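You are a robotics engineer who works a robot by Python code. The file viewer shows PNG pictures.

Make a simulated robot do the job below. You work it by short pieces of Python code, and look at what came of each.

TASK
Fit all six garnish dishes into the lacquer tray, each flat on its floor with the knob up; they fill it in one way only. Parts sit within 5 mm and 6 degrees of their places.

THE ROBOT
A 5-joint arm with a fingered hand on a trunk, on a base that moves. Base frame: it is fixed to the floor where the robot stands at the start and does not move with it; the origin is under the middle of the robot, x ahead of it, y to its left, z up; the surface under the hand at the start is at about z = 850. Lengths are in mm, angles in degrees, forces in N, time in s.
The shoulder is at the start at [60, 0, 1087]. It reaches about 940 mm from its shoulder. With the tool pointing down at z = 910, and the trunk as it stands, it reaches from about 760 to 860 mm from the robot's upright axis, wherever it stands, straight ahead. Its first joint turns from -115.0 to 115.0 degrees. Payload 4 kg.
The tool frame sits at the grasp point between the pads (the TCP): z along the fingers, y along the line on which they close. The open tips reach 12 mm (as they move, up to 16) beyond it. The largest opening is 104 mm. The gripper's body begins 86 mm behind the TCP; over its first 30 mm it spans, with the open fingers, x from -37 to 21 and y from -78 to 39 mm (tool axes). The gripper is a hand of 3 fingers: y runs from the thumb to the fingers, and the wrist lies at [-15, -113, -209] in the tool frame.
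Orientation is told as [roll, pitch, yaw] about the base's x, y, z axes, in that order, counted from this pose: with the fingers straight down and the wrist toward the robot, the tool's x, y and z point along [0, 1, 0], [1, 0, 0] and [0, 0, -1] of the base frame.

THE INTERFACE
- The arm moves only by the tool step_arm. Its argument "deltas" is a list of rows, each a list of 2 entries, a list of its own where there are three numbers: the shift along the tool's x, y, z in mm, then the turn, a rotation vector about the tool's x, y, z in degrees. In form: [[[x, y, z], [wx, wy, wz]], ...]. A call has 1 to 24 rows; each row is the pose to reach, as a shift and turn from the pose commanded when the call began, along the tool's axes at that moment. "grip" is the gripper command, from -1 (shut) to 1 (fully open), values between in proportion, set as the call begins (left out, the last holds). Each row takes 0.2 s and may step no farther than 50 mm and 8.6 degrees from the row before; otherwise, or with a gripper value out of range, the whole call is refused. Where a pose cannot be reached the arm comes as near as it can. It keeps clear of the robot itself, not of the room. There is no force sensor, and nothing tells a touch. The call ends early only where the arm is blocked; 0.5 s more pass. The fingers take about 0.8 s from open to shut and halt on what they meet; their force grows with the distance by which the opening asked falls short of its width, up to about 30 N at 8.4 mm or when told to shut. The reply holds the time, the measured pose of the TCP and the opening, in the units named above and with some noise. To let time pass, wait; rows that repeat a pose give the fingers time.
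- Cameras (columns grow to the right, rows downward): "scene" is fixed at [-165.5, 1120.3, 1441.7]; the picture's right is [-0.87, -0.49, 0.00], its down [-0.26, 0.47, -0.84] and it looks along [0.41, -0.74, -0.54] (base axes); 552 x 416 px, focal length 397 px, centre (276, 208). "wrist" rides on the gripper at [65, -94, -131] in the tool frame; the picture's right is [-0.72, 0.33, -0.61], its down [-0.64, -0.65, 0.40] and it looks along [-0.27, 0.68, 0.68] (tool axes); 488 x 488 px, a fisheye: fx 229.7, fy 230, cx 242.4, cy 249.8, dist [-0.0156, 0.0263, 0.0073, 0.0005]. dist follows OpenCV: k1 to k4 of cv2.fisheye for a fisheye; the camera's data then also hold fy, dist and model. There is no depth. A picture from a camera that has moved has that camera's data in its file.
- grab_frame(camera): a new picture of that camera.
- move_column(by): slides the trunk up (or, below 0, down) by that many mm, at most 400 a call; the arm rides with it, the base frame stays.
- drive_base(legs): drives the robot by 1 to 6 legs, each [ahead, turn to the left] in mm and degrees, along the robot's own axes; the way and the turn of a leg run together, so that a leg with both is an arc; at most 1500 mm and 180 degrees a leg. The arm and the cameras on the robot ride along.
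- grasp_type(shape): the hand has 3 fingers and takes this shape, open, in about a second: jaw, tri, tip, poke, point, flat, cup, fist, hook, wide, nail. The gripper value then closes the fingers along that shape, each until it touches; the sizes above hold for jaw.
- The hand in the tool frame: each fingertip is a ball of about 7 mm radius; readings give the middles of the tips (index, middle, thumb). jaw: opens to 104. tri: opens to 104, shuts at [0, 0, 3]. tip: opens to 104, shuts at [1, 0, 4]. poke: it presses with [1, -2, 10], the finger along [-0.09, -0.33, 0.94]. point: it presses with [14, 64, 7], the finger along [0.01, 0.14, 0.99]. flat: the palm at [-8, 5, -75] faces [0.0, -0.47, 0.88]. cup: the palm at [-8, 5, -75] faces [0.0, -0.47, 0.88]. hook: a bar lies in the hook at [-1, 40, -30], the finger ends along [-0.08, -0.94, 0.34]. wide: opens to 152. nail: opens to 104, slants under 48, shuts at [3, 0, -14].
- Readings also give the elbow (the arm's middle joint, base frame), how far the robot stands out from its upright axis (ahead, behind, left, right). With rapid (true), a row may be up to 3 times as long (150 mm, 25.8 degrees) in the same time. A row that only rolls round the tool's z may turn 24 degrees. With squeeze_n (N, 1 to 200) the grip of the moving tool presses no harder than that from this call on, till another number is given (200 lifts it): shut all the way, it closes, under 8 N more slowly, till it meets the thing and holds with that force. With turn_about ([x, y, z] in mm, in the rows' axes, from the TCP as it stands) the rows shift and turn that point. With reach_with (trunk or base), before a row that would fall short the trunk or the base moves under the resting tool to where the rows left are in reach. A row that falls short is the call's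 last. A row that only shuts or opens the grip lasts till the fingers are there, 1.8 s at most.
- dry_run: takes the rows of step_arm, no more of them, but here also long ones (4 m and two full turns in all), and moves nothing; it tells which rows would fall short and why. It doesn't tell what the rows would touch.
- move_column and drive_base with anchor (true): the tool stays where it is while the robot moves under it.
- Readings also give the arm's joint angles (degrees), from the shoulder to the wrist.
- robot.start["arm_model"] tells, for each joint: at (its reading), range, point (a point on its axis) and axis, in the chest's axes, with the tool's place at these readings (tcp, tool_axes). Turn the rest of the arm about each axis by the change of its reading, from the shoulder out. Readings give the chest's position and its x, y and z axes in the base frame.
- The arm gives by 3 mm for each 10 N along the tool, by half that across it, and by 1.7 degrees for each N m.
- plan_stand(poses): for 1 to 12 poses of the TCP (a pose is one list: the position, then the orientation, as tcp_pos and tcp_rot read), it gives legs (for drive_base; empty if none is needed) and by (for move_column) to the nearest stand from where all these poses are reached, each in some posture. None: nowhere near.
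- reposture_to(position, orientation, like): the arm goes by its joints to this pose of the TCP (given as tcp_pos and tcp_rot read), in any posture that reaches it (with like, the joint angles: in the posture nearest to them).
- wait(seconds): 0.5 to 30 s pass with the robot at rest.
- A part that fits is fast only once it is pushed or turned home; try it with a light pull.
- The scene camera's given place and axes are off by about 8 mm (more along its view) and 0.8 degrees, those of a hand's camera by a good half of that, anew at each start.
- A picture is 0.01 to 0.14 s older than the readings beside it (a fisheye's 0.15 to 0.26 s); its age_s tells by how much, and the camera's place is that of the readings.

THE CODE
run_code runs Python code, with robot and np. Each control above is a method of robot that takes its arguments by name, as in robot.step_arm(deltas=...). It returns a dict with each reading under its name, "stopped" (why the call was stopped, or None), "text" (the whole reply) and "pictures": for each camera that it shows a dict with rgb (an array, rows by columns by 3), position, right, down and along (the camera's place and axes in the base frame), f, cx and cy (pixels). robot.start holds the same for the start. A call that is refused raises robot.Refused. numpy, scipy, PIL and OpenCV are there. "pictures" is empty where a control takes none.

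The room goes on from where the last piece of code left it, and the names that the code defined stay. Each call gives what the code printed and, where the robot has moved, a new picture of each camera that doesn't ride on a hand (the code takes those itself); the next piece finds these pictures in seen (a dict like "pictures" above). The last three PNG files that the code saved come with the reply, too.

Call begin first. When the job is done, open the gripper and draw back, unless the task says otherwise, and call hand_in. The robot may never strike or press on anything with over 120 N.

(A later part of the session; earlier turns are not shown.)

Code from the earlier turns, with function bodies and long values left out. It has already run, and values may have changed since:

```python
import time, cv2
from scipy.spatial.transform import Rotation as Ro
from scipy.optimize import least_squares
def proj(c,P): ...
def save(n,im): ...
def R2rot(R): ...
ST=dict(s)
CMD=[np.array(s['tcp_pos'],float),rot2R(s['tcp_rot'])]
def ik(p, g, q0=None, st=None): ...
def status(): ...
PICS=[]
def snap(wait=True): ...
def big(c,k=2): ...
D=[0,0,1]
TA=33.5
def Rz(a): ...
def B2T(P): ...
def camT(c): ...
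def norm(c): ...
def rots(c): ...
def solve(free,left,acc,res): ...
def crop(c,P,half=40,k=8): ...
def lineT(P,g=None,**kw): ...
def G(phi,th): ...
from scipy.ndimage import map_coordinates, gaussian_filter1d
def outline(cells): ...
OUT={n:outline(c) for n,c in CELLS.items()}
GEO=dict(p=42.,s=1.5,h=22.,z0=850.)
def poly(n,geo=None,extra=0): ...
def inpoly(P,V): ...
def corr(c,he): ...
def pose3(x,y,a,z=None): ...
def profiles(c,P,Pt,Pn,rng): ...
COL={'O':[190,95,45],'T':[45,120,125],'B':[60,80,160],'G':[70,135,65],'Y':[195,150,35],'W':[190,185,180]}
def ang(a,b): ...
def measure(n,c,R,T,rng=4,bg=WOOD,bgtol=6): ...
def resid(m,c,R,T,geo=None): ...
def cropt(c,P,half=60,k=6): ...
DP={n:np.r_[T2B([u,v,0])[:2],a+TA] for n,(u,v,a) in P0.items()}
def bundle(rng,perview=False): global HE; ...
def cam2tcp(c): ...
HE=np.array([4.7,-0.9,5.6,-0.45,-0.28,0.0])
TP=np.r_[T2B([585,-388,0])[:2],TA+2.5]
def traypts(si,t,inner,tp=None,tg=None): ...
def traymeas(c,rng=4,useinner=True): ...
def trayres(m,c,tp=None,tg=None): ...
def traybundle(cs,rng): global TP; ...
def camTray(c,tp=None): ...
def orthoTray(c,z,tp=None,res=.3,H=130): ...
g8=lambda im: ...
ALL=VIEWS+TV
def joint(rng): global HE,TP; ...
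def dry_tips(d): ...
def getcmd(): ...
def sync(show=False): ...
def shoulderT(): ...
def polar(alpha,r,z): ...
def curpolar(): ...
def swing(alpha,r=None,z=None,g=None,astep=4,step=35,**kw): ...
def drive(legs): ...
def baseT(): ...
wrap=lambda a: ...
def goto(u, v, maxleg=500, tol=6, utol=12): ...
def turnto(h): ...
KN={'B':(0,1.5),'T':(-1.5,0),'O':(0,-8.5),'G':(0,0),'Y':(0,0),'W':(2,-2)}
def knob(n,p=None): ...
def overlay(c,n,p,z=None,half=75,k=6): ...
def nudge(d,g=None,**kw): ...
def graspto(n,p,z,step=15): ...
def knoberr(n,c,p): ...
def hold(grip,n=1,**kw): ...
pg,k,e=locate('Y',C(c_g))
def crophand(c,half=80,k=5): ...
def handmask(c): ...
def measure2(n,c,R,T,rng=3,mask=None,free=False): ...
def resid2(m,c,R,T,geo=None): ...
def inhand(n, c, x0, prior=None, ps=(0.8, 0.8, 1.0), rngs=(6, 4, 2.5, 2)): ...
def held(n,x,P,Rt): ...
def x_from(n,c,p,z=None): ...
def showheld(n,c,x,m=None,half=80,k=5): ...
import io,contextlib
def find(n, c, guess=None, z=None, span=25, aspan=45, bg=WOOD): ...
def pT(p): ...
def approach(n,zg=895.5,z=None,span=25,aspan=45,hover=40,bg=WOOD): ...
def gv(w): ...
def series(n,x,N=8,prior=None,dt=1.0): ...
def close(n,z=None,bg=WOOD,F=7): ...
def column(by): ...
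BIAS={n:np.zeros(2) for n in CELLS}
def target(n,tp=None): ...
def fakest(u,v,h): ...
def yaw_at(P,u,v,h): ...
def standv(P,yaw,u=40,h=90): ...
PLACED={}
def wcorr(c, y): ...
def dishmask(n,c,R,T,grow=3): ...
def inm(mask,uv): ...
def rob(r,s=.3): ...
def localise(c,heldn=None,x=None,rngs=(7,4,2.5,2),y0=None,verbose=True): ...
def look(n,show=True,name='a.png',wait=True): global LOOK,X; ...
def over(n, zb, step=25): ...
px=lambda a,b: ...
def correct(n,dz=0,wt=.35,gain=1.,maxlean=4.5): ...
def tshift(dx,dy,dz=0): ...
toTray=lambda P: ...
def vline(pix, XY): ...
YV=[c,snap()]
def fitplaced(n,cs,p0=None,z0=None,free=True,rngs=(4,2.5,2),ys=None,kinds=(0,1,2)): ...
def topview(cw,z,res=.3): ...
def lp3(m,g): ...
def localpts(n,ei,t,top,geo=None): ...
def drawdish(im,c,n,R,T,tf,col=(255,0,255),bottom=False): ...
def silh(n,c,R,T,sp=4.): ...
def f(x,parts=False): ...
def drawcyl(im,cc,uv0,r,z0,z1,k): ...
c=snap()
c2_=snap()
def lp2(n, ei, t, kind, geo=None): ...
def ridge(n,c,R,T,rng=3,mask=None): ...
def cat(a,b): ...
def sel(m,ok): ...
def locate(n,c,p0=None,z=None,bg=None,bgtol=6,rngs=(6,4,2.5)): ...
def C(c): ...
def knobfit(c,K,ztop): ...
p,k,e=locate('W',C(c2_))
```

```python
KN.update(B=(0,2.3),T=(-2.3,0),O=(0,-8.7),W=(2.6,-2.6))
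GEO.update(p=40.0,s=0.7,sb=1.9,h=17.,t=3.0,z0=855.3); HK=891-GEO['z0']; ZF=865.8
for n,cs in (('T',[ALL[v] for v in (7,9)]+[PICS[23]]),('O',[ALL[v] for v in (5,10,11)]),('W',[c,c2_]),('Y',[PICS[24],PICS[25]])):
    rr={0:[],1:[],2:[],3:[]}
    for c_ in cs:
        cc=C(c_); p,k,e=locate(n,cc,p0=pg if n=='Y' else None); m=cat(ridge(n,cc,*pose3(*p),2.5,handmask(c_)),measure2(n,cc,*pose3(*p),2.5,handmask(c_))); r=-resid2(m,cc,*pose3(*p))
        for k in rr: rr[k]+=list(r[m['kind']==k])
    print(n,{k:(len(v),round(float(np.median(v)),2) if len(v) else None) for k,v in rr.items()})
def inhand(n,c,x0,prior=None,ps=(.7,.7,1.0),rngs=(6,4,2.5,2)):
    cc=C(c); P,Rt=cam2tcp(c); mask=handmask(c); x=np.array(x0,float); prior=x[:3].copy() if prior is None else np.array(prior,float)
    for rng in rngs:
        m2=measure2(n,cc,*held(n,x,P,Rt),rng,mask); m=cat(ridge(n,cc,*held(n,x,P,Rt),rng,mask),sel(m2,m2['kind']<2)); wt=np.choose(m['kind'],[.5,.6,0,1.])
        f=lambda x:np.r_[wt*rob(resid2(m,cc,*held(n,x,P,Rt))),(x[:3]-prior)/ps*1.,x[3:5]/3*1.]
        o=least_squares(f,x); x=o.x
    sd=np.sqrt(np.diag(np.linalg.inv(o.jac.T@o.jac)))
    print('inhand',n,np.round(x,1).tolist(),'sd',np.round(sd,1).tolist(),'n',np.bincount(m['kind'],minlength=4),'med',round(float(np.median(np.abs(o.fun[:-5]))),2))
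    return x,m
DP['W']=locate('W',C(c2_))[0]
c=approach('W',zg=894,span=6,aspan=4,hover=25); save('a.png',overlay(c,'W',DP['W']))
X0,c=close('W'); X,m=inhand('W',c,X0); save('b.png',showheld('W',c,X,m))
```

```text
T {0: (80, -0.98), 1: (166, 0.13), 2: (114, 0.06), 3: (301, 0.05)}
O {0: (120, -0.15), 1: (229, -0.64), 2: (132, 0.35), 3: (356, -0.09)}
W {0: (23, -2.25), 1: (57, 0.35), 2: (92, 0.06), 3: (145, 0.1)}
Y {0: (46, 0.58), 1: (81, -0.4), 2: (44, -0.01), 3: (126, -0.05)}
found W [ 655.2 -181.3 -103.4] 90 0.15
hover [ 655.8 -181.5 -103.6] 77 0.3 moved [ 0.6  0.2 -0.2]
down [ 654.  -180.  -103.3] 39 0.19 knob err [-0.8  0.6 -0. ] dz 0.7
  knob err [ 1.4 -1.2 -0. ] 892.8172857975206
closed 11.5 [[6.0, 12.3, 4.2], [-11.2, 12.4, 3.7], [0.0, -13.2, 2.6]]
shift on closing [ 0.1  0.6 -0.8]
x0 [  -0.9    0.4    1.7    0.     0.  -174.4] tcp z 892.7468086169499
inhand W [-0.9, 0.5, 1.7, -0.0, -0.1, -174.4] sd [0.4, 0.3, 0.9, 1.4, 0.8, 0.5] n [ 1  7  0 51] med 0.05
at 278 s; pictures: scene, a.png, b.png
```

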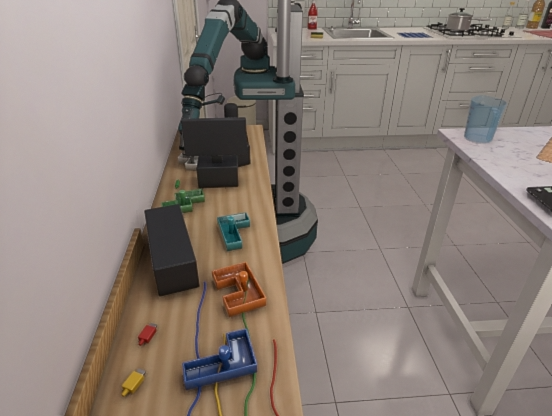

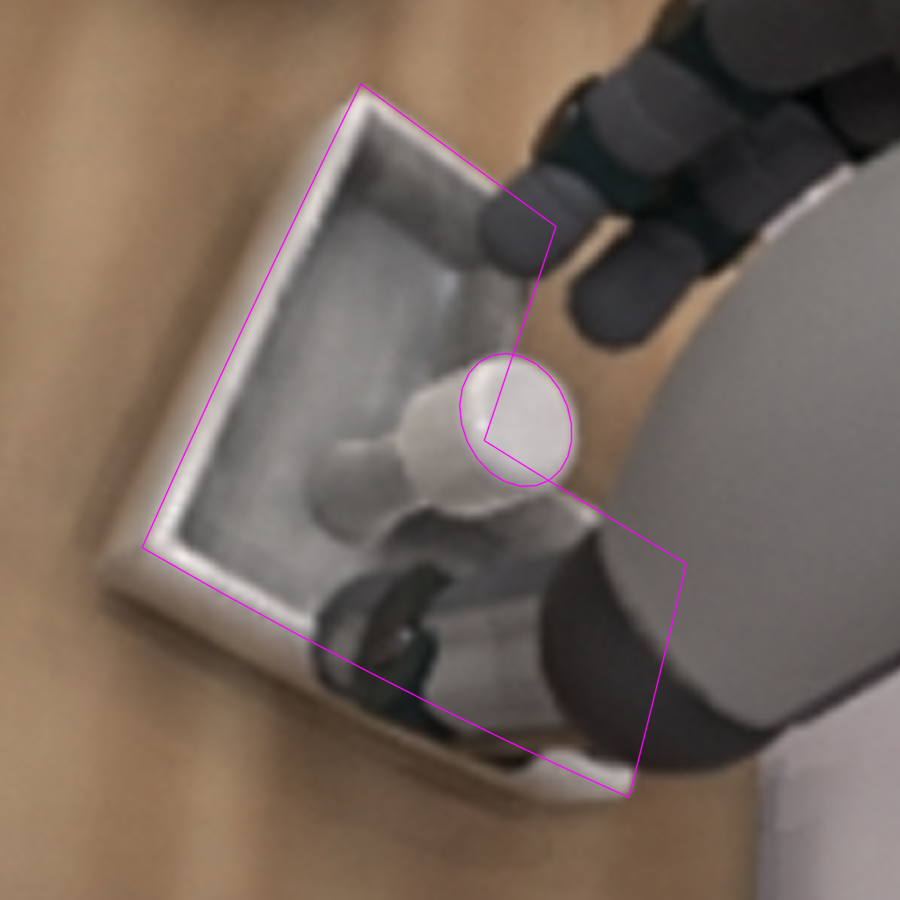

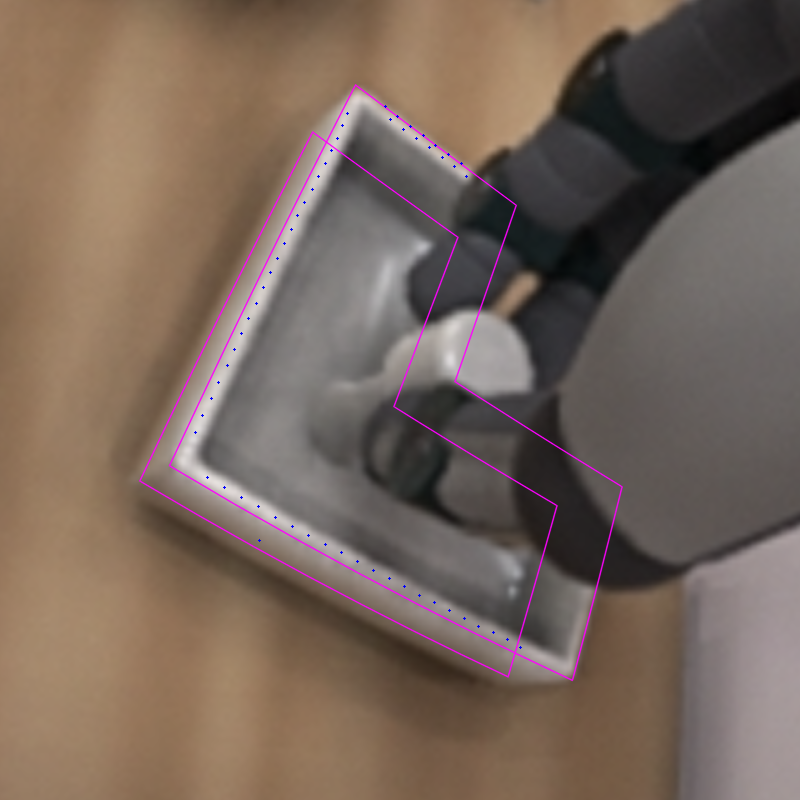

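```python
def quiet(f,*a,**k):
    with contextlib.redirect_stdout(io.StringIO()): return f(*a,**k)
nudge([0,0,20],step=7); c=snap(); X,m=inhand('W',c,X,X0[:3]); assert abs(X[2]-X0[2])<3
nudge([0,0,65],step=18); lineT([625,-330,975],D,step=22); lineT([548,-412,950],D,step=22)
lineT([548,-412,920],D,step=12); L=look('W')
V=toTray(np.c_[poly('W'),np.zeros(6)]@L['R'].T+L['T']); print(V)
```

```text
inhand W [-0.6, 0.5, 1.8, 2.3, 1.0, -173.4] sd [0.3, 0.3, 0.9, 1.0, 0.7, 0.4] n [24  8  0 52] med 0.08
inhand W [-0.4, 0.5, 2.0, 2.2, 0.2, -177.8] sd [0.4, 0.4, 1.2, 1.0, 0.8, 0.4] n [27  7  0 52] med 0.1
localise [-1.97, -0.12, -1.31, -0.09, -0.02, -0.14] n [[0, 29, 0, 16], [0, 31, 28, 26]] med 0.16
==> off (tray X,Y) [-100.6  -73.3] yaw -108.2 up [ 2.3 -0.7] bottom z [879.4 881.3 882.7] w 10.9
[[-50.5  33.9 882.6]
 [-75.1 -40.7 882.7]
 [ -0.5 -65.3 879.4]
 [ 11.6 -28.6 879.4]
 [-26.4 -16.1 881. ]
 [-13.9  21.9 881. ]]
at 286 s; pictures: scene, a.png
```

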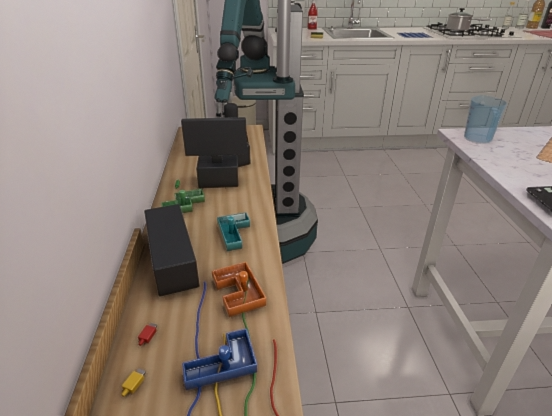

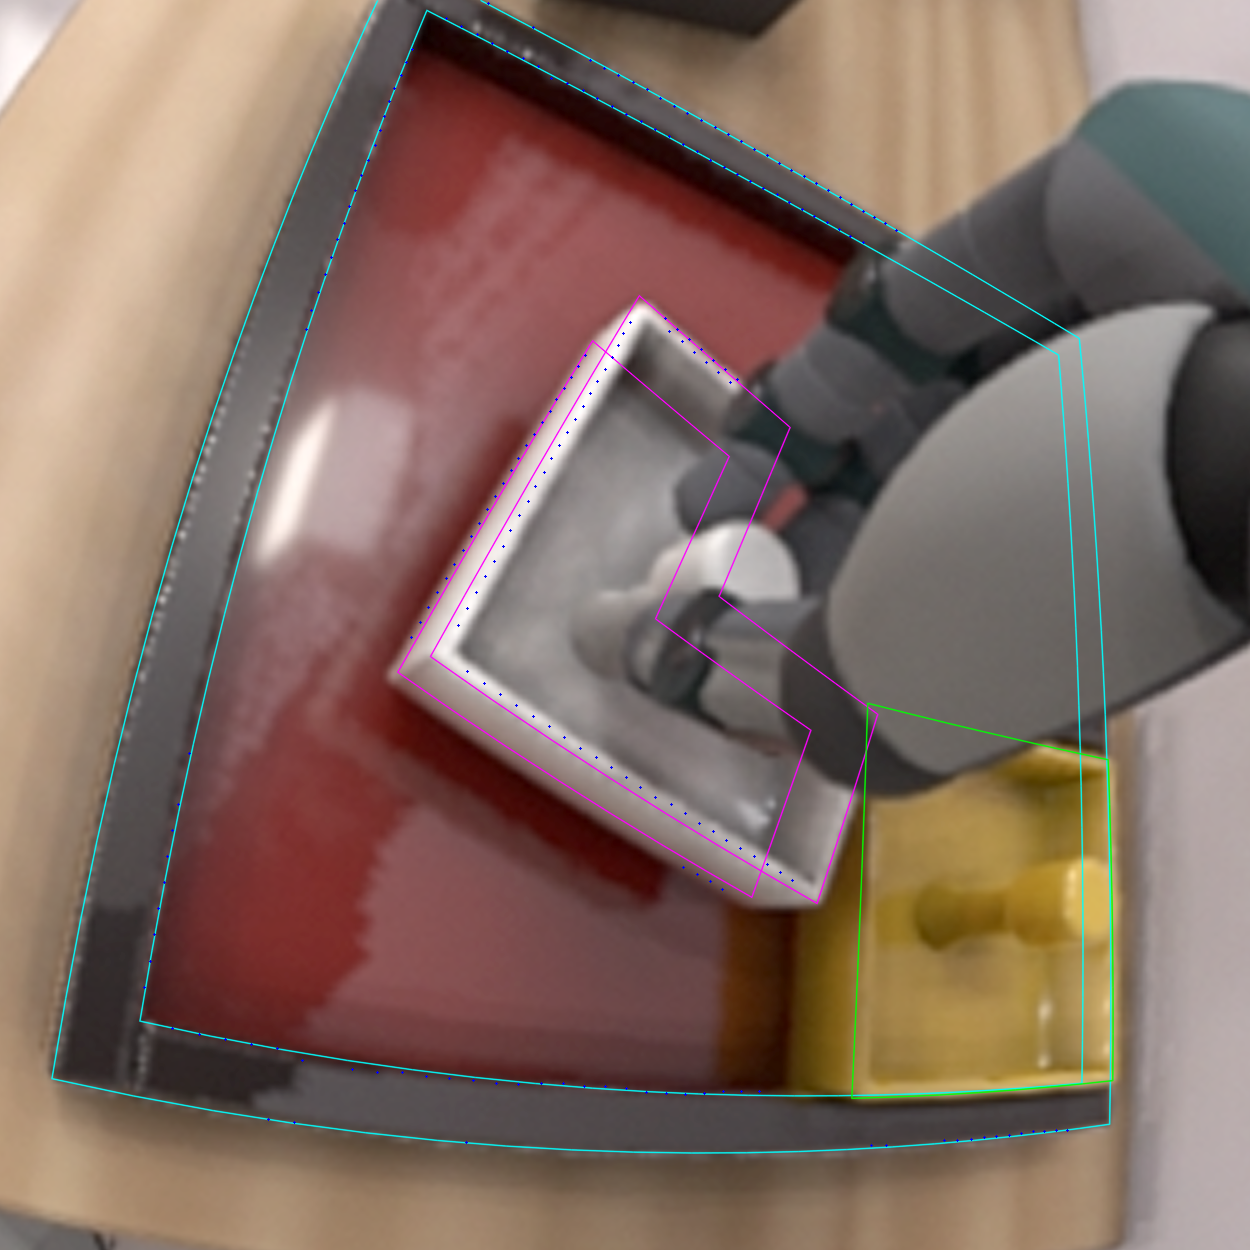

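```python
for by in (-11,-3,-2):
    column(by); L=look('W',show=False); print(round(cam2tcp(L['c'])[0][2]+L['y'][2],1),round(CMD[0][2],1))
hold(gv(40),3); nudge([0,0,45],step=12); c=snap(); y,m=localise(c)
t=target('W'); p0=np.r_[L['T'][:2],t[2]+L['yaw']]; p,k,e=locate('W',wcorr(C(c),y),p0,ZF); print(pT(p),k,e); DP['W']=p
save('a.png',overlay(c,'W',p-np.r_[y[:2],0],ZF-y[2]))
column(1087.5-ST['chest position'][2]); lineT([520,-430,1160],D)
```

```text
inhand W [-0.6, 0.5, 1.7, 2.0, -0.0, -175.9] sd [0.4, 0.4, 1.2, 1.0, 0.8, 0.4] n [30  7  0 52] med 0.1
localise [-0.7, 0.16, -0.52, -0.03, -0.05, -0.24] n [[0, 25, 0, 10], [0, 31, 26, 27]] med 0.16
==> off (tray X,Y) [-100.4  -72.8] yaw -106.4 up [ 2.1 -0.8] bottom z [869.  870.9 872.4] w 10.8
908.5 909.7
inhand W [-0.5, 0.4, 1.7, 0.8, 0.6, -176.0] sd [0.4, 0.4, 1.1, 0.9, 0.8, 0.4] n [36  7  0 48] med 0.08
localise [-1.25, -1.28, -1.01, -0.09, -0.02, -0.16] n [[0, 25, 0, 9], [0, 31, 24, 21]] med 0.13
==> off (tray X,Y) [-100.1  -73.8] yaw -106.4 up [1.2 0.2] bottom z [867.  867.9 868.8] w 10.8
905.5 906.7
inhand W [-0.6, 0.7, 1.6, 0.7, 0.4, -175.9] sd [0.4, 0.4, 1.2, 0.9, 0.8, 0.4] n [26  7  0 51] med 0.06
localise [-0.66, -0.63, -1.29, -0.1, -0.05, -0.2] n [[0, 25, 0, 10], [0, 31, 27, 25]] med 0.16
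==> off (tray X,Y) [-99.9 -73.4] yaw -106.3 up [ 0.9 -0. ] bottom z [866.5 867.3 867.9] w 10.9
904.8 904.7
localise [-0.57, 0.54, -0.35, -0.0, -0.02, -0.13] n [[0, 33, 0, 15], [0, 31, 28, 26]] med 0.13
[ 549.8 -407.7 -103.8] 84 0.24688525584011817
at 296 s; pictures: scene, a.png
```

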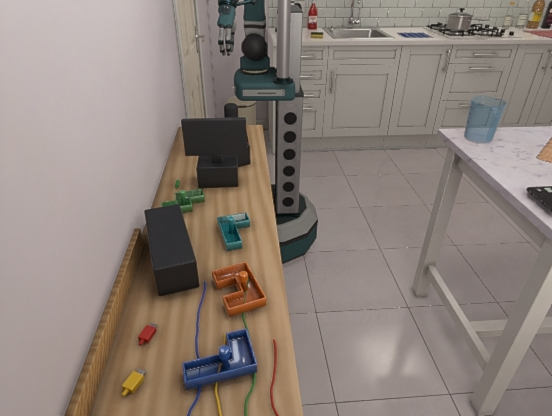

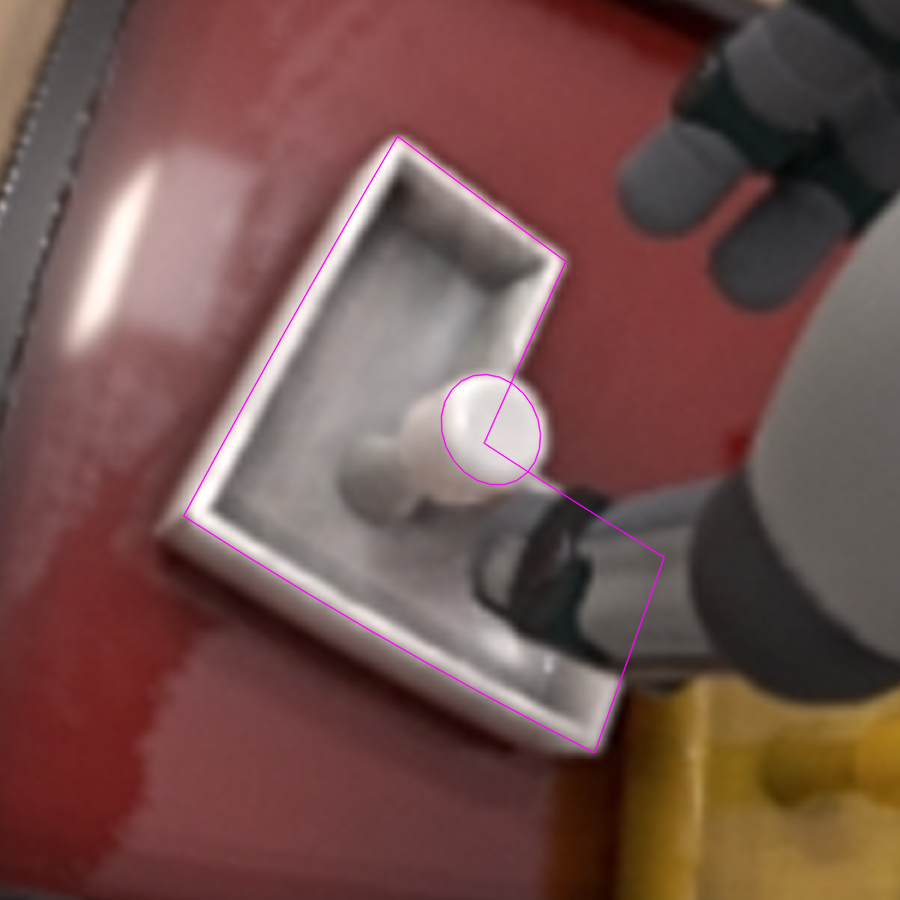

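```python
ZF=867.3
tW=target('W'); Kt=knob('W',tW); Kt[2]=905
yaw_place=yaw_at(Kt,360,-868,0)[0]; yaw_pick=yaw_place-wrap(tW[2]-DP['W'][2]); K=knob('W'); K[2]=905
v,(q,e)=standv(K,yaw_pick,38,45); print(yaw_place-TA,yaw_pick-TA,v,q,e)
swing(88,430,1160); drive([[-325,0]]); swing(0,430,1160); turnto(90); swing(5,430,1160)
goto(38,v); turnto(45); status(); print(ik(K,D)[0],R2rot(ik(K,D)[1])[2]-TA)
lineT([490,-380,1150],D); c=snap(); save('a.png',big(c))
```

```text
65.47934264126553 -41.157244052846806 -64.46958104927816 [ 86.2  34.1 102.4   6.5  -0. ] 9.874476187433115e-12
drove [[-325, 0]] -> [  29.2 -860.1   -2.1] None [286.0, 286.0, 494.0, 326.0]
drove [[0.0, 92.1]] -> [  30.5 -859.9   92.6] None [550.0, 286.0, 326.0, 326.0]
drove [[0.0, -3.1], [500.0, 0.0]] -> [  39.2 -366.2   88.6] None [286.0, 286.0, 326.0, 493.0]
drove [[0.0, 1.6], [301.7, 0.0]] -> [ 37.3 -60.4  90.1] None [286.0, 286.0, 326.0, 493.0]
drove [[0.0, -45.1]] -> [ 37.3 -61.   45.8] None [286.0, 286.0, 326.0, 493.0]
t 322.4 tcp [ 501.4  -34.8 1159.9] rot [-0.5 -0.2 -9.6] err [ 0.2 -0.6 -0. ] [ 0.  -0.   0.1] w 39.2 q [ 89.7 -12.4 117.5  37.8  -0.8] base [64.9, -29.1, 79.2] chestz 1085.0
[ 87.2  34.5 101.5   7.   -0. ] -41.362360547069734
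at 324 s; pictures: scene, a.png
```

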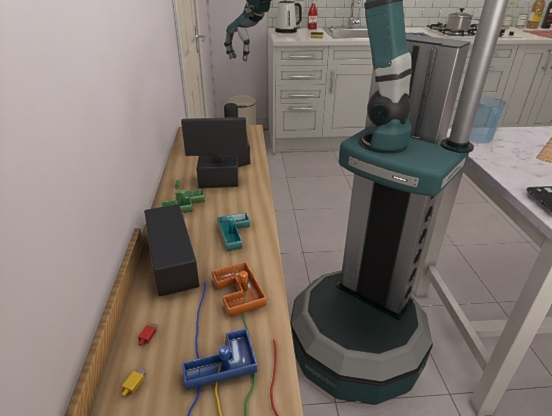

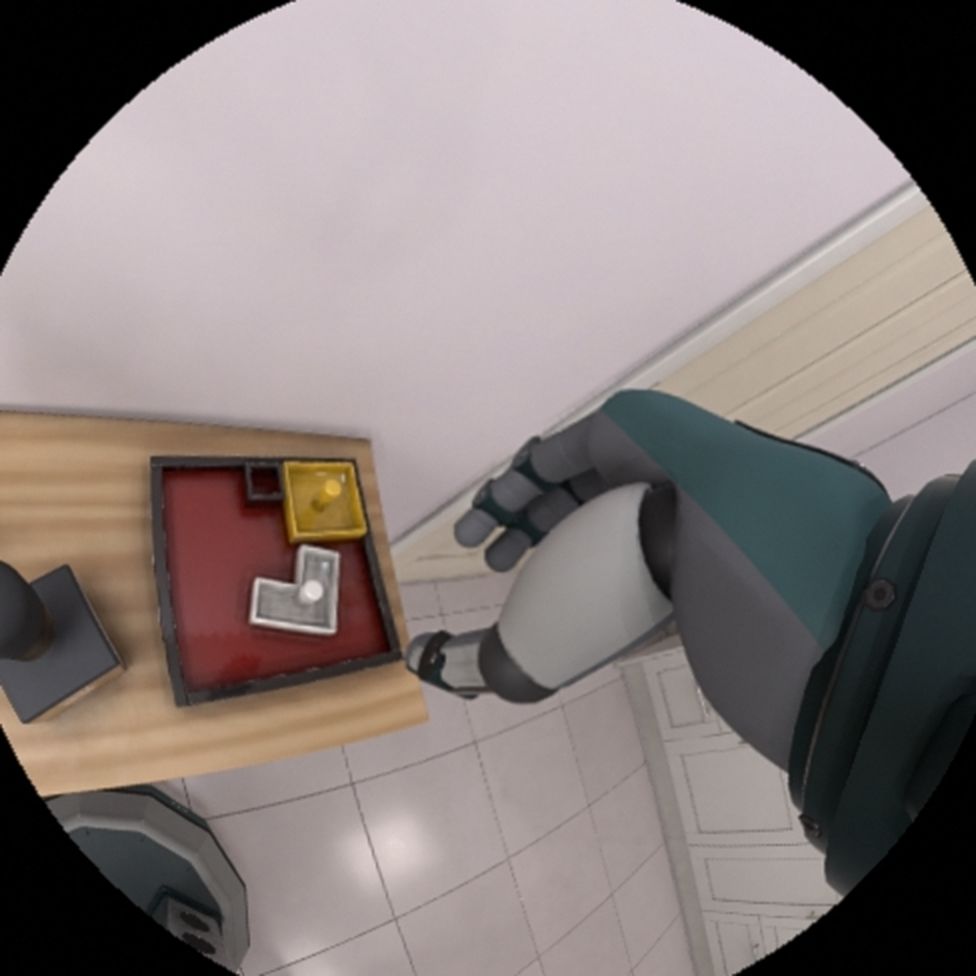

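```python
RED=np.array([125,55,55.])
lineT([540,-420,1000],D,grip=gv(44))
c=approach('W',zg=893.5+ZF-GEO['z0'],z=ZF,span=8,aspan=6,hover=25,bg=RED); save('a.png',overlay(c,'W',DP['W'],ZF))
X0,c=close('W',ZF); X,m=inhand('W',c,X0)
nudge([0,0,25],step=8); c=snap(); X,m=inhand('W',c,X,X0[:3]); save('b.png',showheld('W',c,X,m)); assert abs(X[2]-X0[2])<3
nudge([0,0,60],step=20); print(tW[2]-X[5]-TA)
```

```text
found W [ 551.6 -409.6 -103.4] 127 0.36
hover [ 551.5 -409.  -103.6] 90 0.29 moved [-0.4  0.5 -0.2]
down [ 550.8 -409.2 -103.3] 58 0.17 knob err [ 2.3 -1.1  0. ] dz -0.8
  knob err [-0.1  1.4  0. ] 906.3486636225596
closed 11.1 [[6.9, 12.3, 3.4], [-11.5, 13.0, 3.0], [-0.2, -13.1, 3.5]]
shift on closing [-1.  -0.5  0.5]
x0 [ -2.8   1.2   3.1   0.    0.  -61.5] tcp z 906.1345344949066
inhand W [-3.3, 0.2, 2.5, 3.6, 0.3, -61.2] sd [0.4, 0.3, 0.8, 1.2, 0.7, 0.4] n [19 16  0 53] med 0.17
inhand W [-3.6, 0.3, 2.5, 2.1, 2.5, -60.8] sd [0.4, 0.4, 0.8, 1.2, 0.7, 0.4] n [19 17  0 51] med 0.18
63.65303989037838
at 336 s; pictures: scene, a.png, b.png
```

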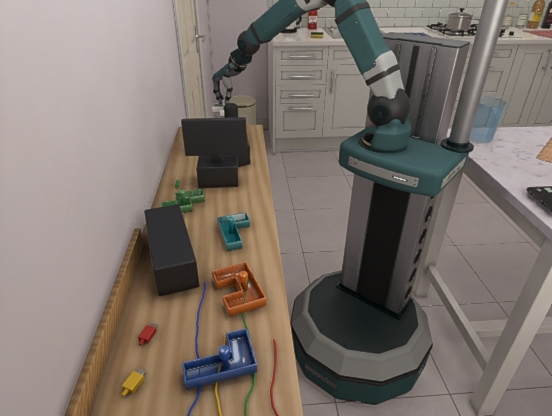

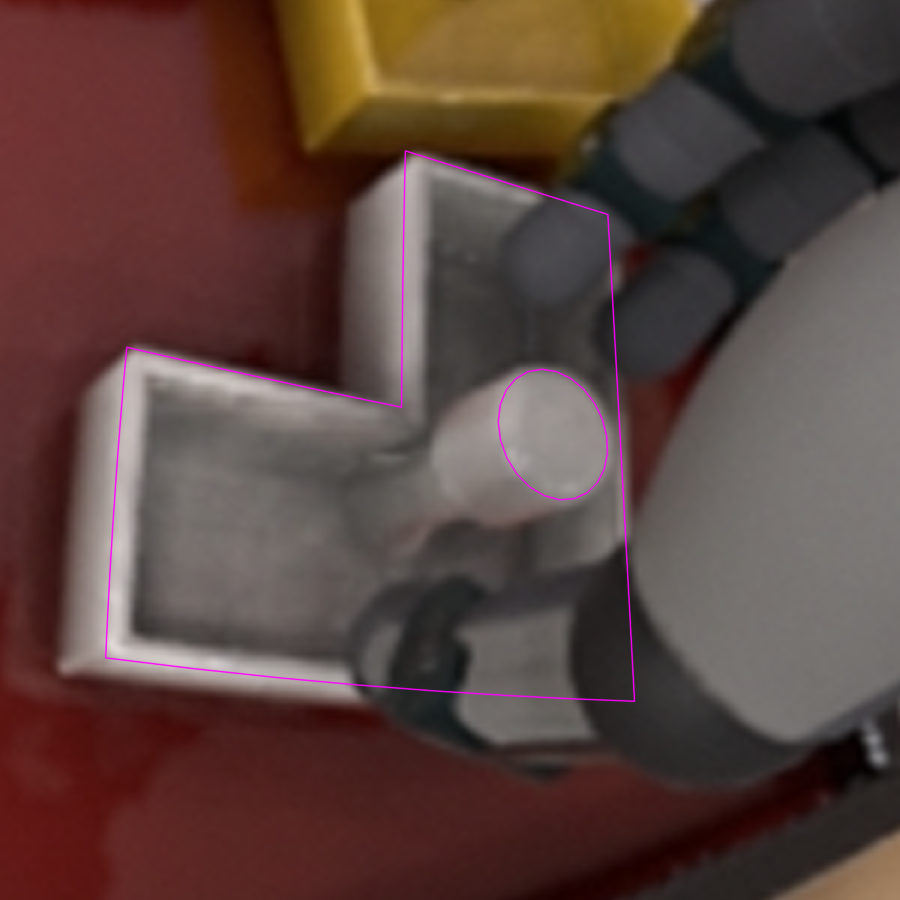

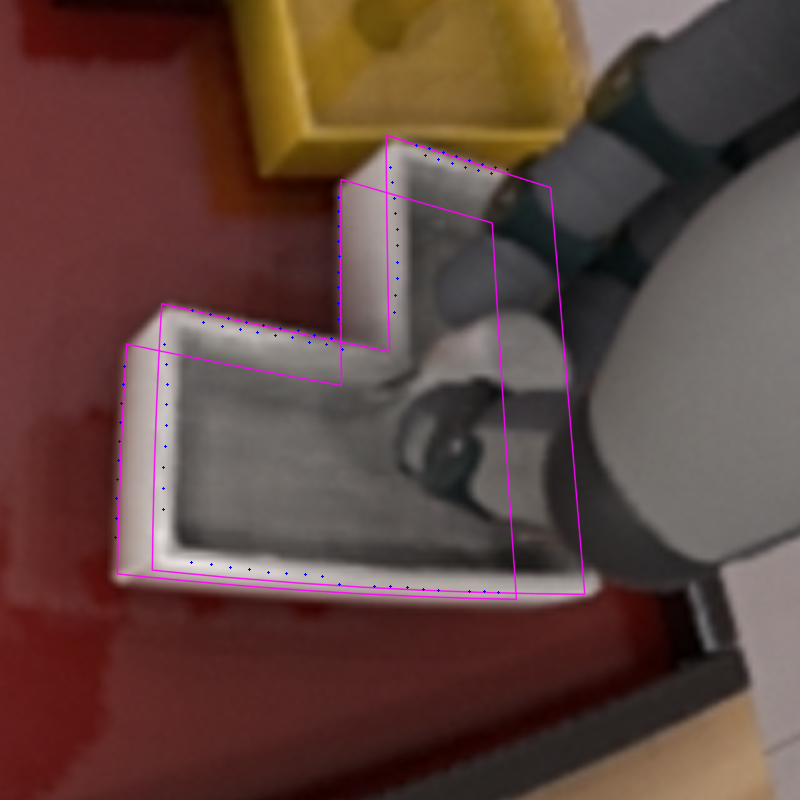

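```python
lineT([480,-380,1160],D,step=25); swing(-43,430,1160,step=25); turnto(90); goto(35,-862)
swing(90,430,1160,step=25); turnto(0); swing(88,430,1160,step=25)
c=snap(); X,m=inhand('W',c,X,X0[:3])
def ahead_for(n,lo=-60,hi=400):
    from scipy.optimize import brentq
    t=target(n); P=knob(n,t); P[2]=915; b=baseT(); hd=np.array([np.cos(np.radians(b[2])),np.sin(np.radians(b[2]))])
    fn=lambda a:wrap(yaw_at(P,*(b[:2]+a*hd),b[2])[0]-(t[2]-X[5]))
    a=brentq(fn,lo,hi); print('ahead',a,'->',b[:2]+a*hd); return a
a=ahead_for('W',200,400); assert baseT()[0]+a<372
drive([[a,0]]); c=snap(); X,m=inhand('W',c,X,X0[:3]); a=ahead_for('W',-80,80)
save('a.png',big(c))
```

```text
drove [[0.0, 44.1]] -> [ 37.4 -61.1  89.9] None [286.0, 286.0, 326.0, 482.0]
drove [[-500.0, 0.0]] -> [  38.9 -562.1   90.3] None [286.0, 286.0, 326.0, 482.0]
drove [[-299.9, 0.0]] -> [  39.8 -862.6   90.4] None [286.0, 286.0, 326.0, 482.0]
drove [[0.0, -90.4]] -> [  40.5 -862.7    1.9] None [542.0, 286.0, 326.0, 326.0]
inhand W [-3.9, 1.3, 2.1, 1.2, 0.7, -61.7] sd [0.4, 0.3, 0.8, 1.5, 0.8, 0.4] n [ 0  0  0 51] med 0.13
ahead 317.8586016942276 -> [ 358.1 -851.8]
drove [[317.9, 0.0]] -> [ 348.7 -850.5    2.1] None [286.0, 286.0, 484.0, 326.0]
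inhand W [-3.7, 1.3, 2.5, -0.1, 1.5, -61.2] sd [0.4, 0.3, 0.8, 1.3, 0.7, 0.4] n [ 2 15  0 52] med 0.11
ahead 4.630915998811931 -> [ 353.1 -850.3]
at 368 s; pictures: scene, a.png
```

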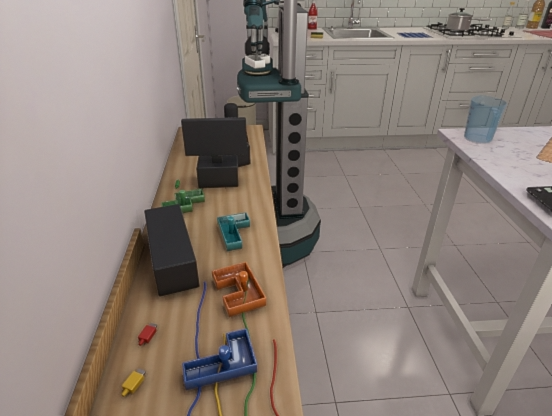

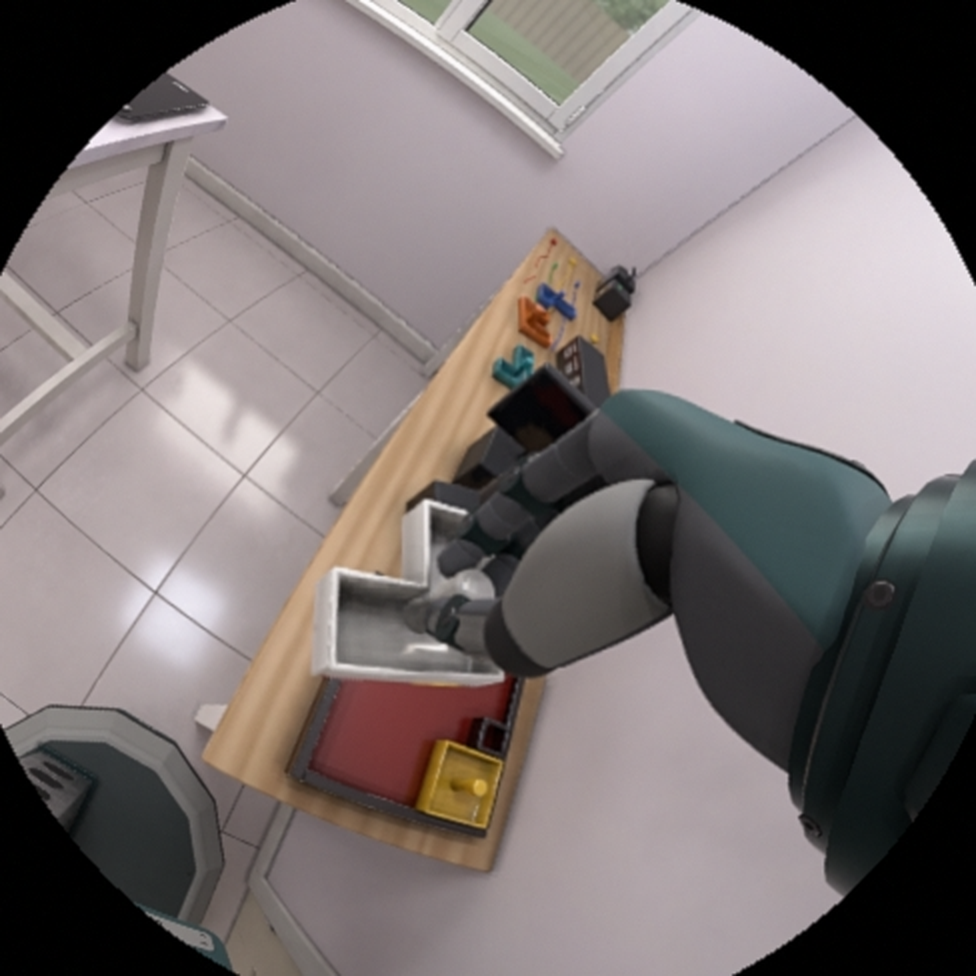

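```python
BIAS['W']=np.array([-1.5,0.])
lineT([600,-380,1100],D,step=22); over('W',960,22); over('W',902,15); L=look('W',show=False); correct('W',dz=890-L['T'][2]); L=look('W')
```

```text
inhand W [-3.7, 1.0, 2.2, 1.4, 1.9, -60.6] sd [0.5, 0.3, 1.0, 1.4, 0.8, 0.4] n [19 17  0 51] med 0.18
localise [1.82, -0.33, -0.29, 0.01, 0.01, -0.17] n [[4, 41, 0, 9], [0, 30, 0, 1]] med 0.3
==> off (tray X,Y) [-1.1  1. ] yaw 0.4 up [2.4 0.8] bottom z [897.2 899.1 901.5] w 10.5
lean [-0.1 -1.1] left: yaw 0.2 tilt [ 1.9 -0.3] shift [ 1.6 -0.8 -9.2]
inhand W [-3.4, 0.9, 2.5, 2.1, 1.7, -61.7] sd [0.4, 0.3, 1.0, 1.3, 0.8, 0.4] n [19 16  0 53] med 0.17
localise [-0.12, 0.55, -0.28, 0.02, 0.09, -0.17] n [[9, 40, 0, 7], [0, 30, 0, 0]] med 0.29
==> off (tray X,Y) [-0.2 -0.2] yaw -0.8 up [ 2.2 -0.4] bottom z [887.4 888.9 890.7] w 10.0
at 375 s; pictures: scene, a.png
```

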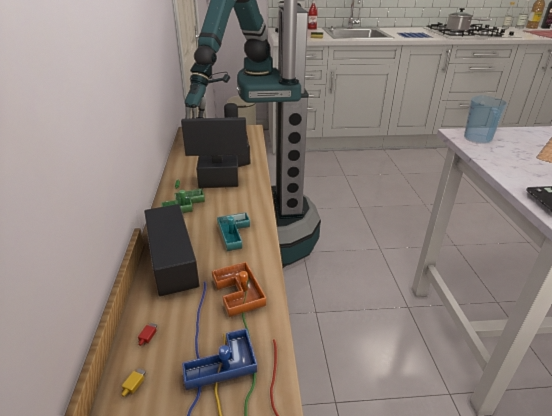

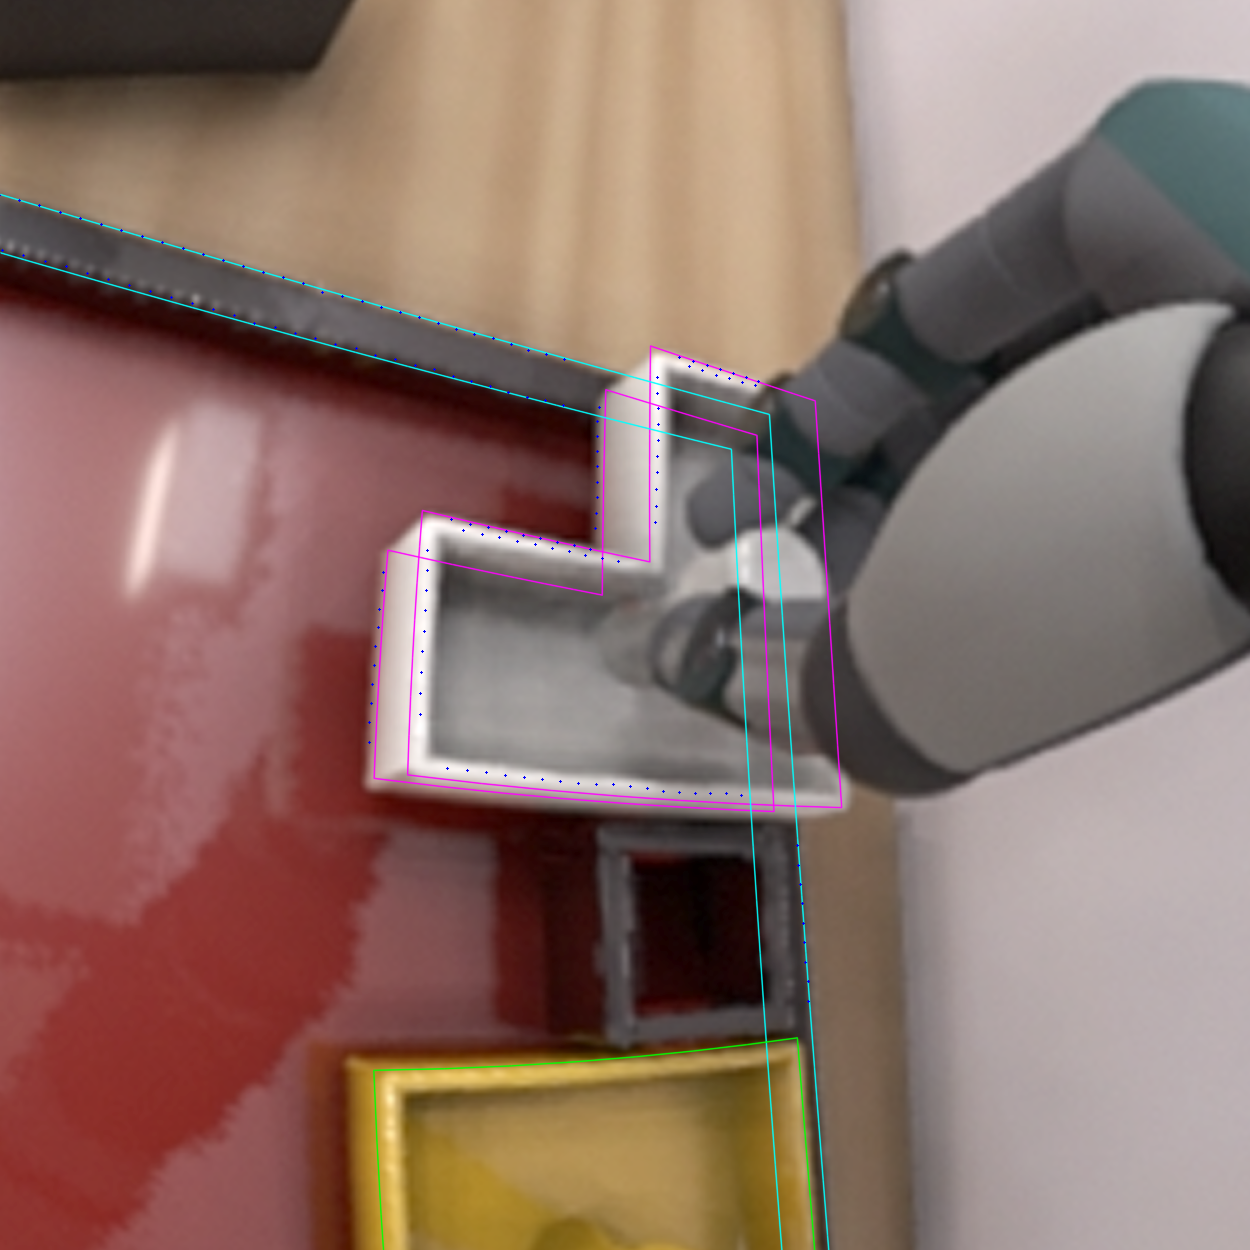

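```python
def knobmask(c,skip=None):
    m=np.zeros((488,488),np.uint8)
    for n,p in PLACED.items():
        for z in np.linspace(17,42,7):
            K=knob(n,p)+[0,0,ZF+z]; cv2.circle(m,tuple(int(a) for a in proj(c,K)[0].round()),int(230*9/np.linalg.norm(K-c['position']))+3,1,-1)
    return m>0
def scenemeas(c2_,mask,rng):
    m=traymeas(c2_,rng); ok=~inm(mask,m[:,3:5])
    for n,p in PLACED.items(): ok&=~inm(dishmask(n,c2_,*pose3(*p,ZF),2),m[:,3:5])
    km=mask|knobmask(c2_)
    return m[ok],{n:ridge(n,c2_,*pose3(*p,ZF),min(rng,3),km) for n,p in PLACED.items()}
def localise(c,heldn=None,x=None,rngs=(7,4,2.5,2),y0=None,verbose=True):
    cc=C(c); mask=handmask(c)
    if heldn: mask=mask|dishmask(heldn,cc,*held(heldn,x,*cam2tcp(c)),4)
    y=np.zeros(6) if y0 is None else y0
    for it,rng in enumerate(rngs):
        m,md=scenemeas(wcorr(cc,y),mask,rng)
        if it==0 and y0 is None: md={}
        def f(y):
            w_=wcorr(cc,y); return np.concatenate([rob(trayres(m,w_))]+[.7*rob(resid2(v,w_,*pose3(*PLACED[n],ZF))) for n,v in md.items()]+[y/[2,2,1.,.15,.15,.3]*.8])
        o=least_squares(f,y); y=o.x
    if verbose:
        w_=wcorr(cc,y); print('localise',np.round(y,2).tolist(),'n',[[int(((m[:,0]==s_)&(m[:,2]==i)).sum()) for s_ in range(4)] for i in (0,1)],'tray med',round(float(np.median(np.abs(trayres(m,w_)))),2),{n:(len(v['ei']),round(float(np.median(np.abs(resid2(v,w_,*pose3(*PLACED[n],ZF))))),2)) for n,v in md.items() if len(v['ei'])})
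    return y,m
def mapfit(cs,free=False,rngs=(3,2.5,2),apply=True):
    names=list(PLACED); sv=dict(PLACED); ys=[]
    for c in cs:
        cc=C(c); mask=handmask(c); y=np.zeros(6)
        for rng in (7,4,2.5):
            m,_=scenemeas(wcorr(cc,y),mask,rng); y=least_squares(lambda y:np.r_[rob(trayres(m,wcorr(cc,y))),y/[2,2,1.,.15,.15,.3]*.8],y).x
        ys.append(y)
    k=len(names); x=np.r_[np.concatenate([np.r_[PLACED[n],0,0,0] for n in names]),np.concatenate(ys)]
    ps=lambda p:(Rz(p[2])@Ro.from_rotvec([p[4],p[5],0],degrees=True).as_matrix(),np.array([p[0],p[1],ZF+p[3]]))
    ccs=[C(c) for c in cs]
    for rng in rngs:
        ms=[scenemeas(wcorr(cc,x[6*k+6*i:][:6]),handmask(c),rng) for i,(c,cc) in enumerate(zip(cs,ccs))]
        def f(x):
            r=[]
            for i,cc in enumerate(ccs):
                y=x[6*k+6*i:][:6]; w_=wcorr(cc,y); r+=[rob(trayres(ms[i][0],w_)),y/[2,2,1.,.15,.15,.3]*.8]
                r+=[rob(resid2(ms[i][1][n],w_,*ps(x[6*j:6*j+6]))) for j,n in enumerate(names)]
            return np.concatenate(r+[(x[:6*k].reshape(-1,6)[:,3:]*(.05 if free else 30)).ravel()])
        o=least_squares(f,x,x_scale='jac',max_nfev=12); x=o.x
        for j,n in enumerate(names): PLACED[n]=x[6*j:6*j+3].copy()
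    for j,n in enumerate(names):
        p=x[6*j:6*j+6]; e=toTray(np.r_[p[:2],0])[:2]-OUT[n][3]*40
        print(n,'off',np.round(e,1),'yaw',round(wrap(p[2]-TP[2]),1),('dz %.1f tilt %.1f %.1f'%tuple(p[3:]) if free else ''),'n',[len(m[1][n]['ei']) for m in ms])
    print('med',round(float(np.median(np.abs(o.fun))),2))
    if free or not apply: PLACED.update(sv)
    return [wcorr(cc,x[6*k+6*i:][:6]) for i,cc in enumerate(ccs)]
_=mapfit(YV,True); _=mapfit(YV)
L=look('W')
```

```text
Y off [ 1.  -1.4] yaw -0.2 dz -0.5 tilt -1.1 0.3 n [56, 78, 79, 91]
med 0.12
Y off [ 0.9 -1.1] yaw 0.0  n [57, 79, 79, 91]
med 0.13
inhand W [-3.4, 0.9, 2.5, 2.1, 1.7, -61.7] sd [0.4, 0.3, 1.0, 1.3, 0.8, 0.4] n [19 16  0 53] med 0.17
localise [-1.08, 0.29, -0.39, 0.05, -0.02, -0.19] n [[10, 40, 0, 7], [0, 29, 0, 0]] tray med 0.41 {'Y': (85, 0.29)}
==> off (tray X,Y) [-0.8  0.1] yaw -0.8 up [ 2.1 -0.4] bottom z [887.5 889.  890.7] w 10.0
at 375 s; pictures: scene, a.png
```

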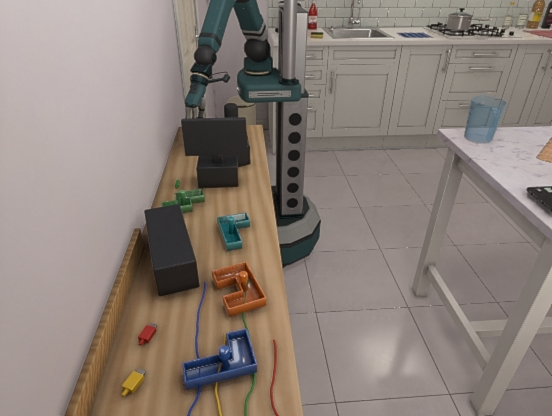

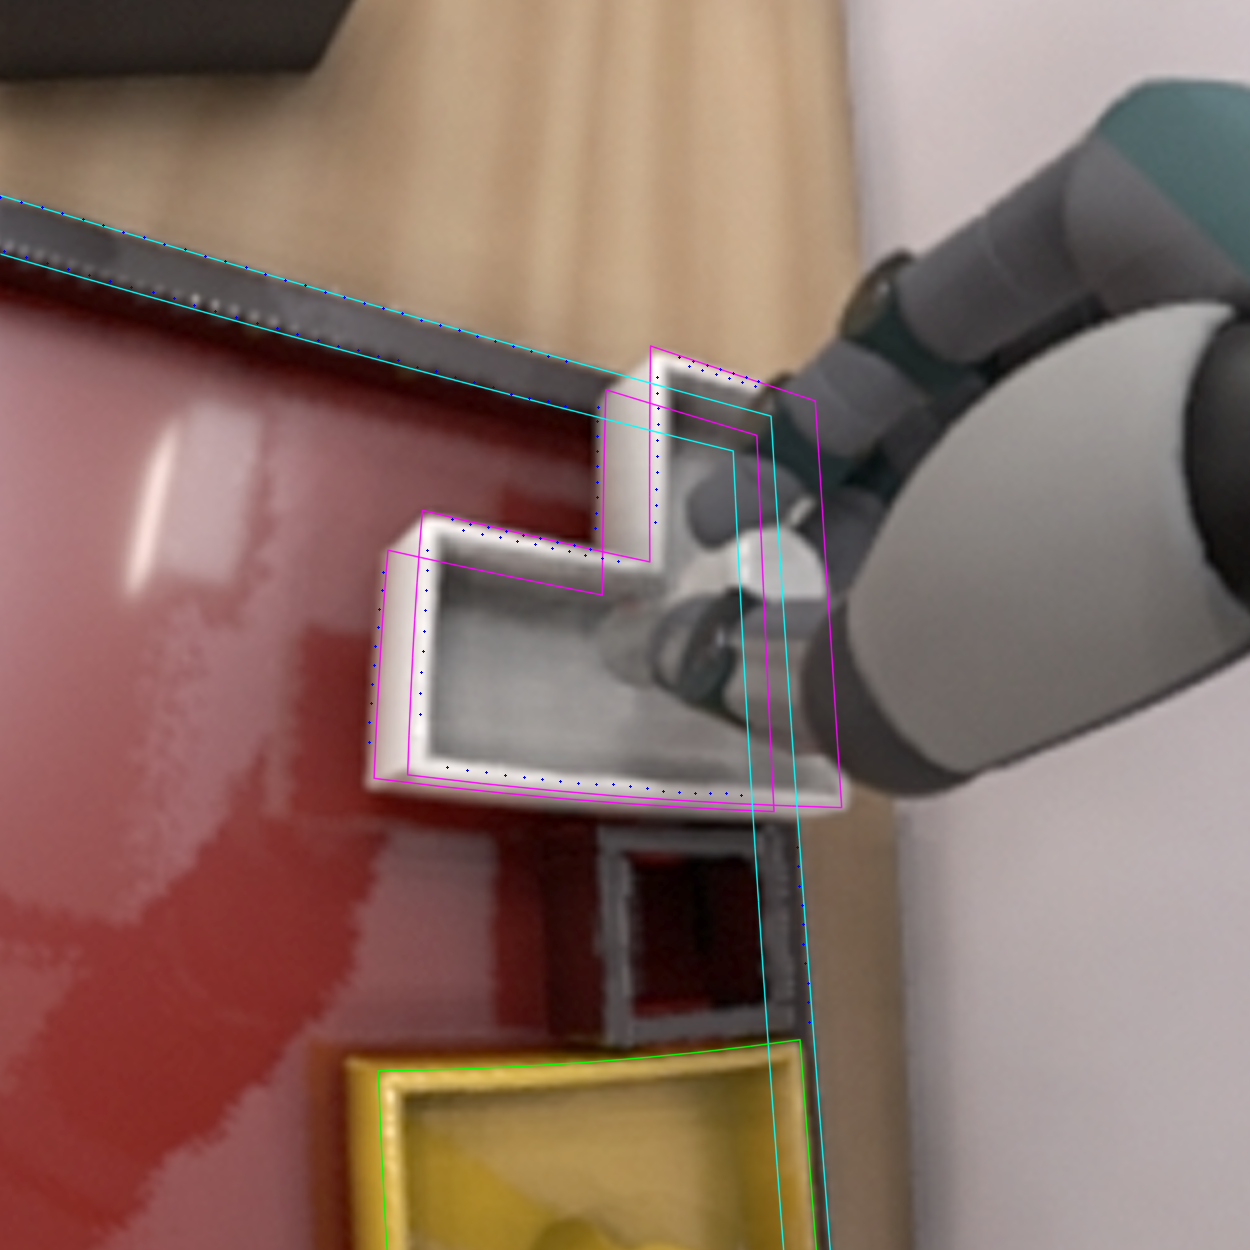

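```python
def lower(n,steps,show=True):
    for i,by in enumerate(steps):
        zb=LOOK['T'][2]; column(by); L=look(n,show=show and i==len(steps)-1); print('   went',round(L['T'][2]-zb,1),'of',by)
        if L['T'][2]-zb>by+2.2: 
            if show and i<len(steps)-1: look(n)
            return False
    return True
print(lower('W',(-8,-6,-5)))
```

```text
inhand W [-3.4, 0.8, 2.5, 2.1, 1.7, -61.7] sd [0.4, 0.3, 1.0, 1.3, 0.8, 0.4] n [19 16  0 53] med 0.17
localise [0.11, -0.91, -1.55, -0.02, -0.01, -0.14] n [[8, 40, 1, 4], [0, 28, 0, 0]] tray med 0.35 {'Y': (79, 0.26)}
==> off (tray X,Y) [-1.3  0.5] yaw -0.7 up [ 2.3 -0.4] bottom z [880.2 881.7 883.6] w 10.0
   went -7.3 of -8
inhand W [-3.5, 0.8, 2.5, 2.0, 1.9, -61.8] sd [0.4, 0.3, 1.0, 1.3, 0.8, 0.4] n [19 16  0 53] med 0.15
localise [-0.11, -0.3, -0.8, -0.01, -0.03, -0.1] n [[7, 40, 2, 3], [0, 28, 0, 0]] tray med 0.37 {'Y': (76, 0.29)}
==> off (tray X,Y) [-1.6 -0. ] yaw -0.8 up [ 2.2 -0.2] bottom z [873.9 875.2 877.1] w 10.0
   went -6.4 of -6
inhand W [-3.6, 0.8, 2.2, 1.9, 1.5, -60.7] sd [0.5, 0.3, 1.0, 1.3, 0.8, 0.4] n [19 17  0 53] med 0.16
localise [-0.69, -0.47, 0.07, 0.04, -0.04, -0.04] n [[6, 40, 4, 1], [0, 34, 2, 0]] tray med 0.43 {'Y': (73, 0.25)}
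==> off (tray X,Y) [-1.1  0.5] yaw 0.4 up [ 2.  -0.5] bottom z [869.6 871.  872.6] w 9.4
   went -4.3 of -5
True
at 379 s; pictures: scene, a.png
```

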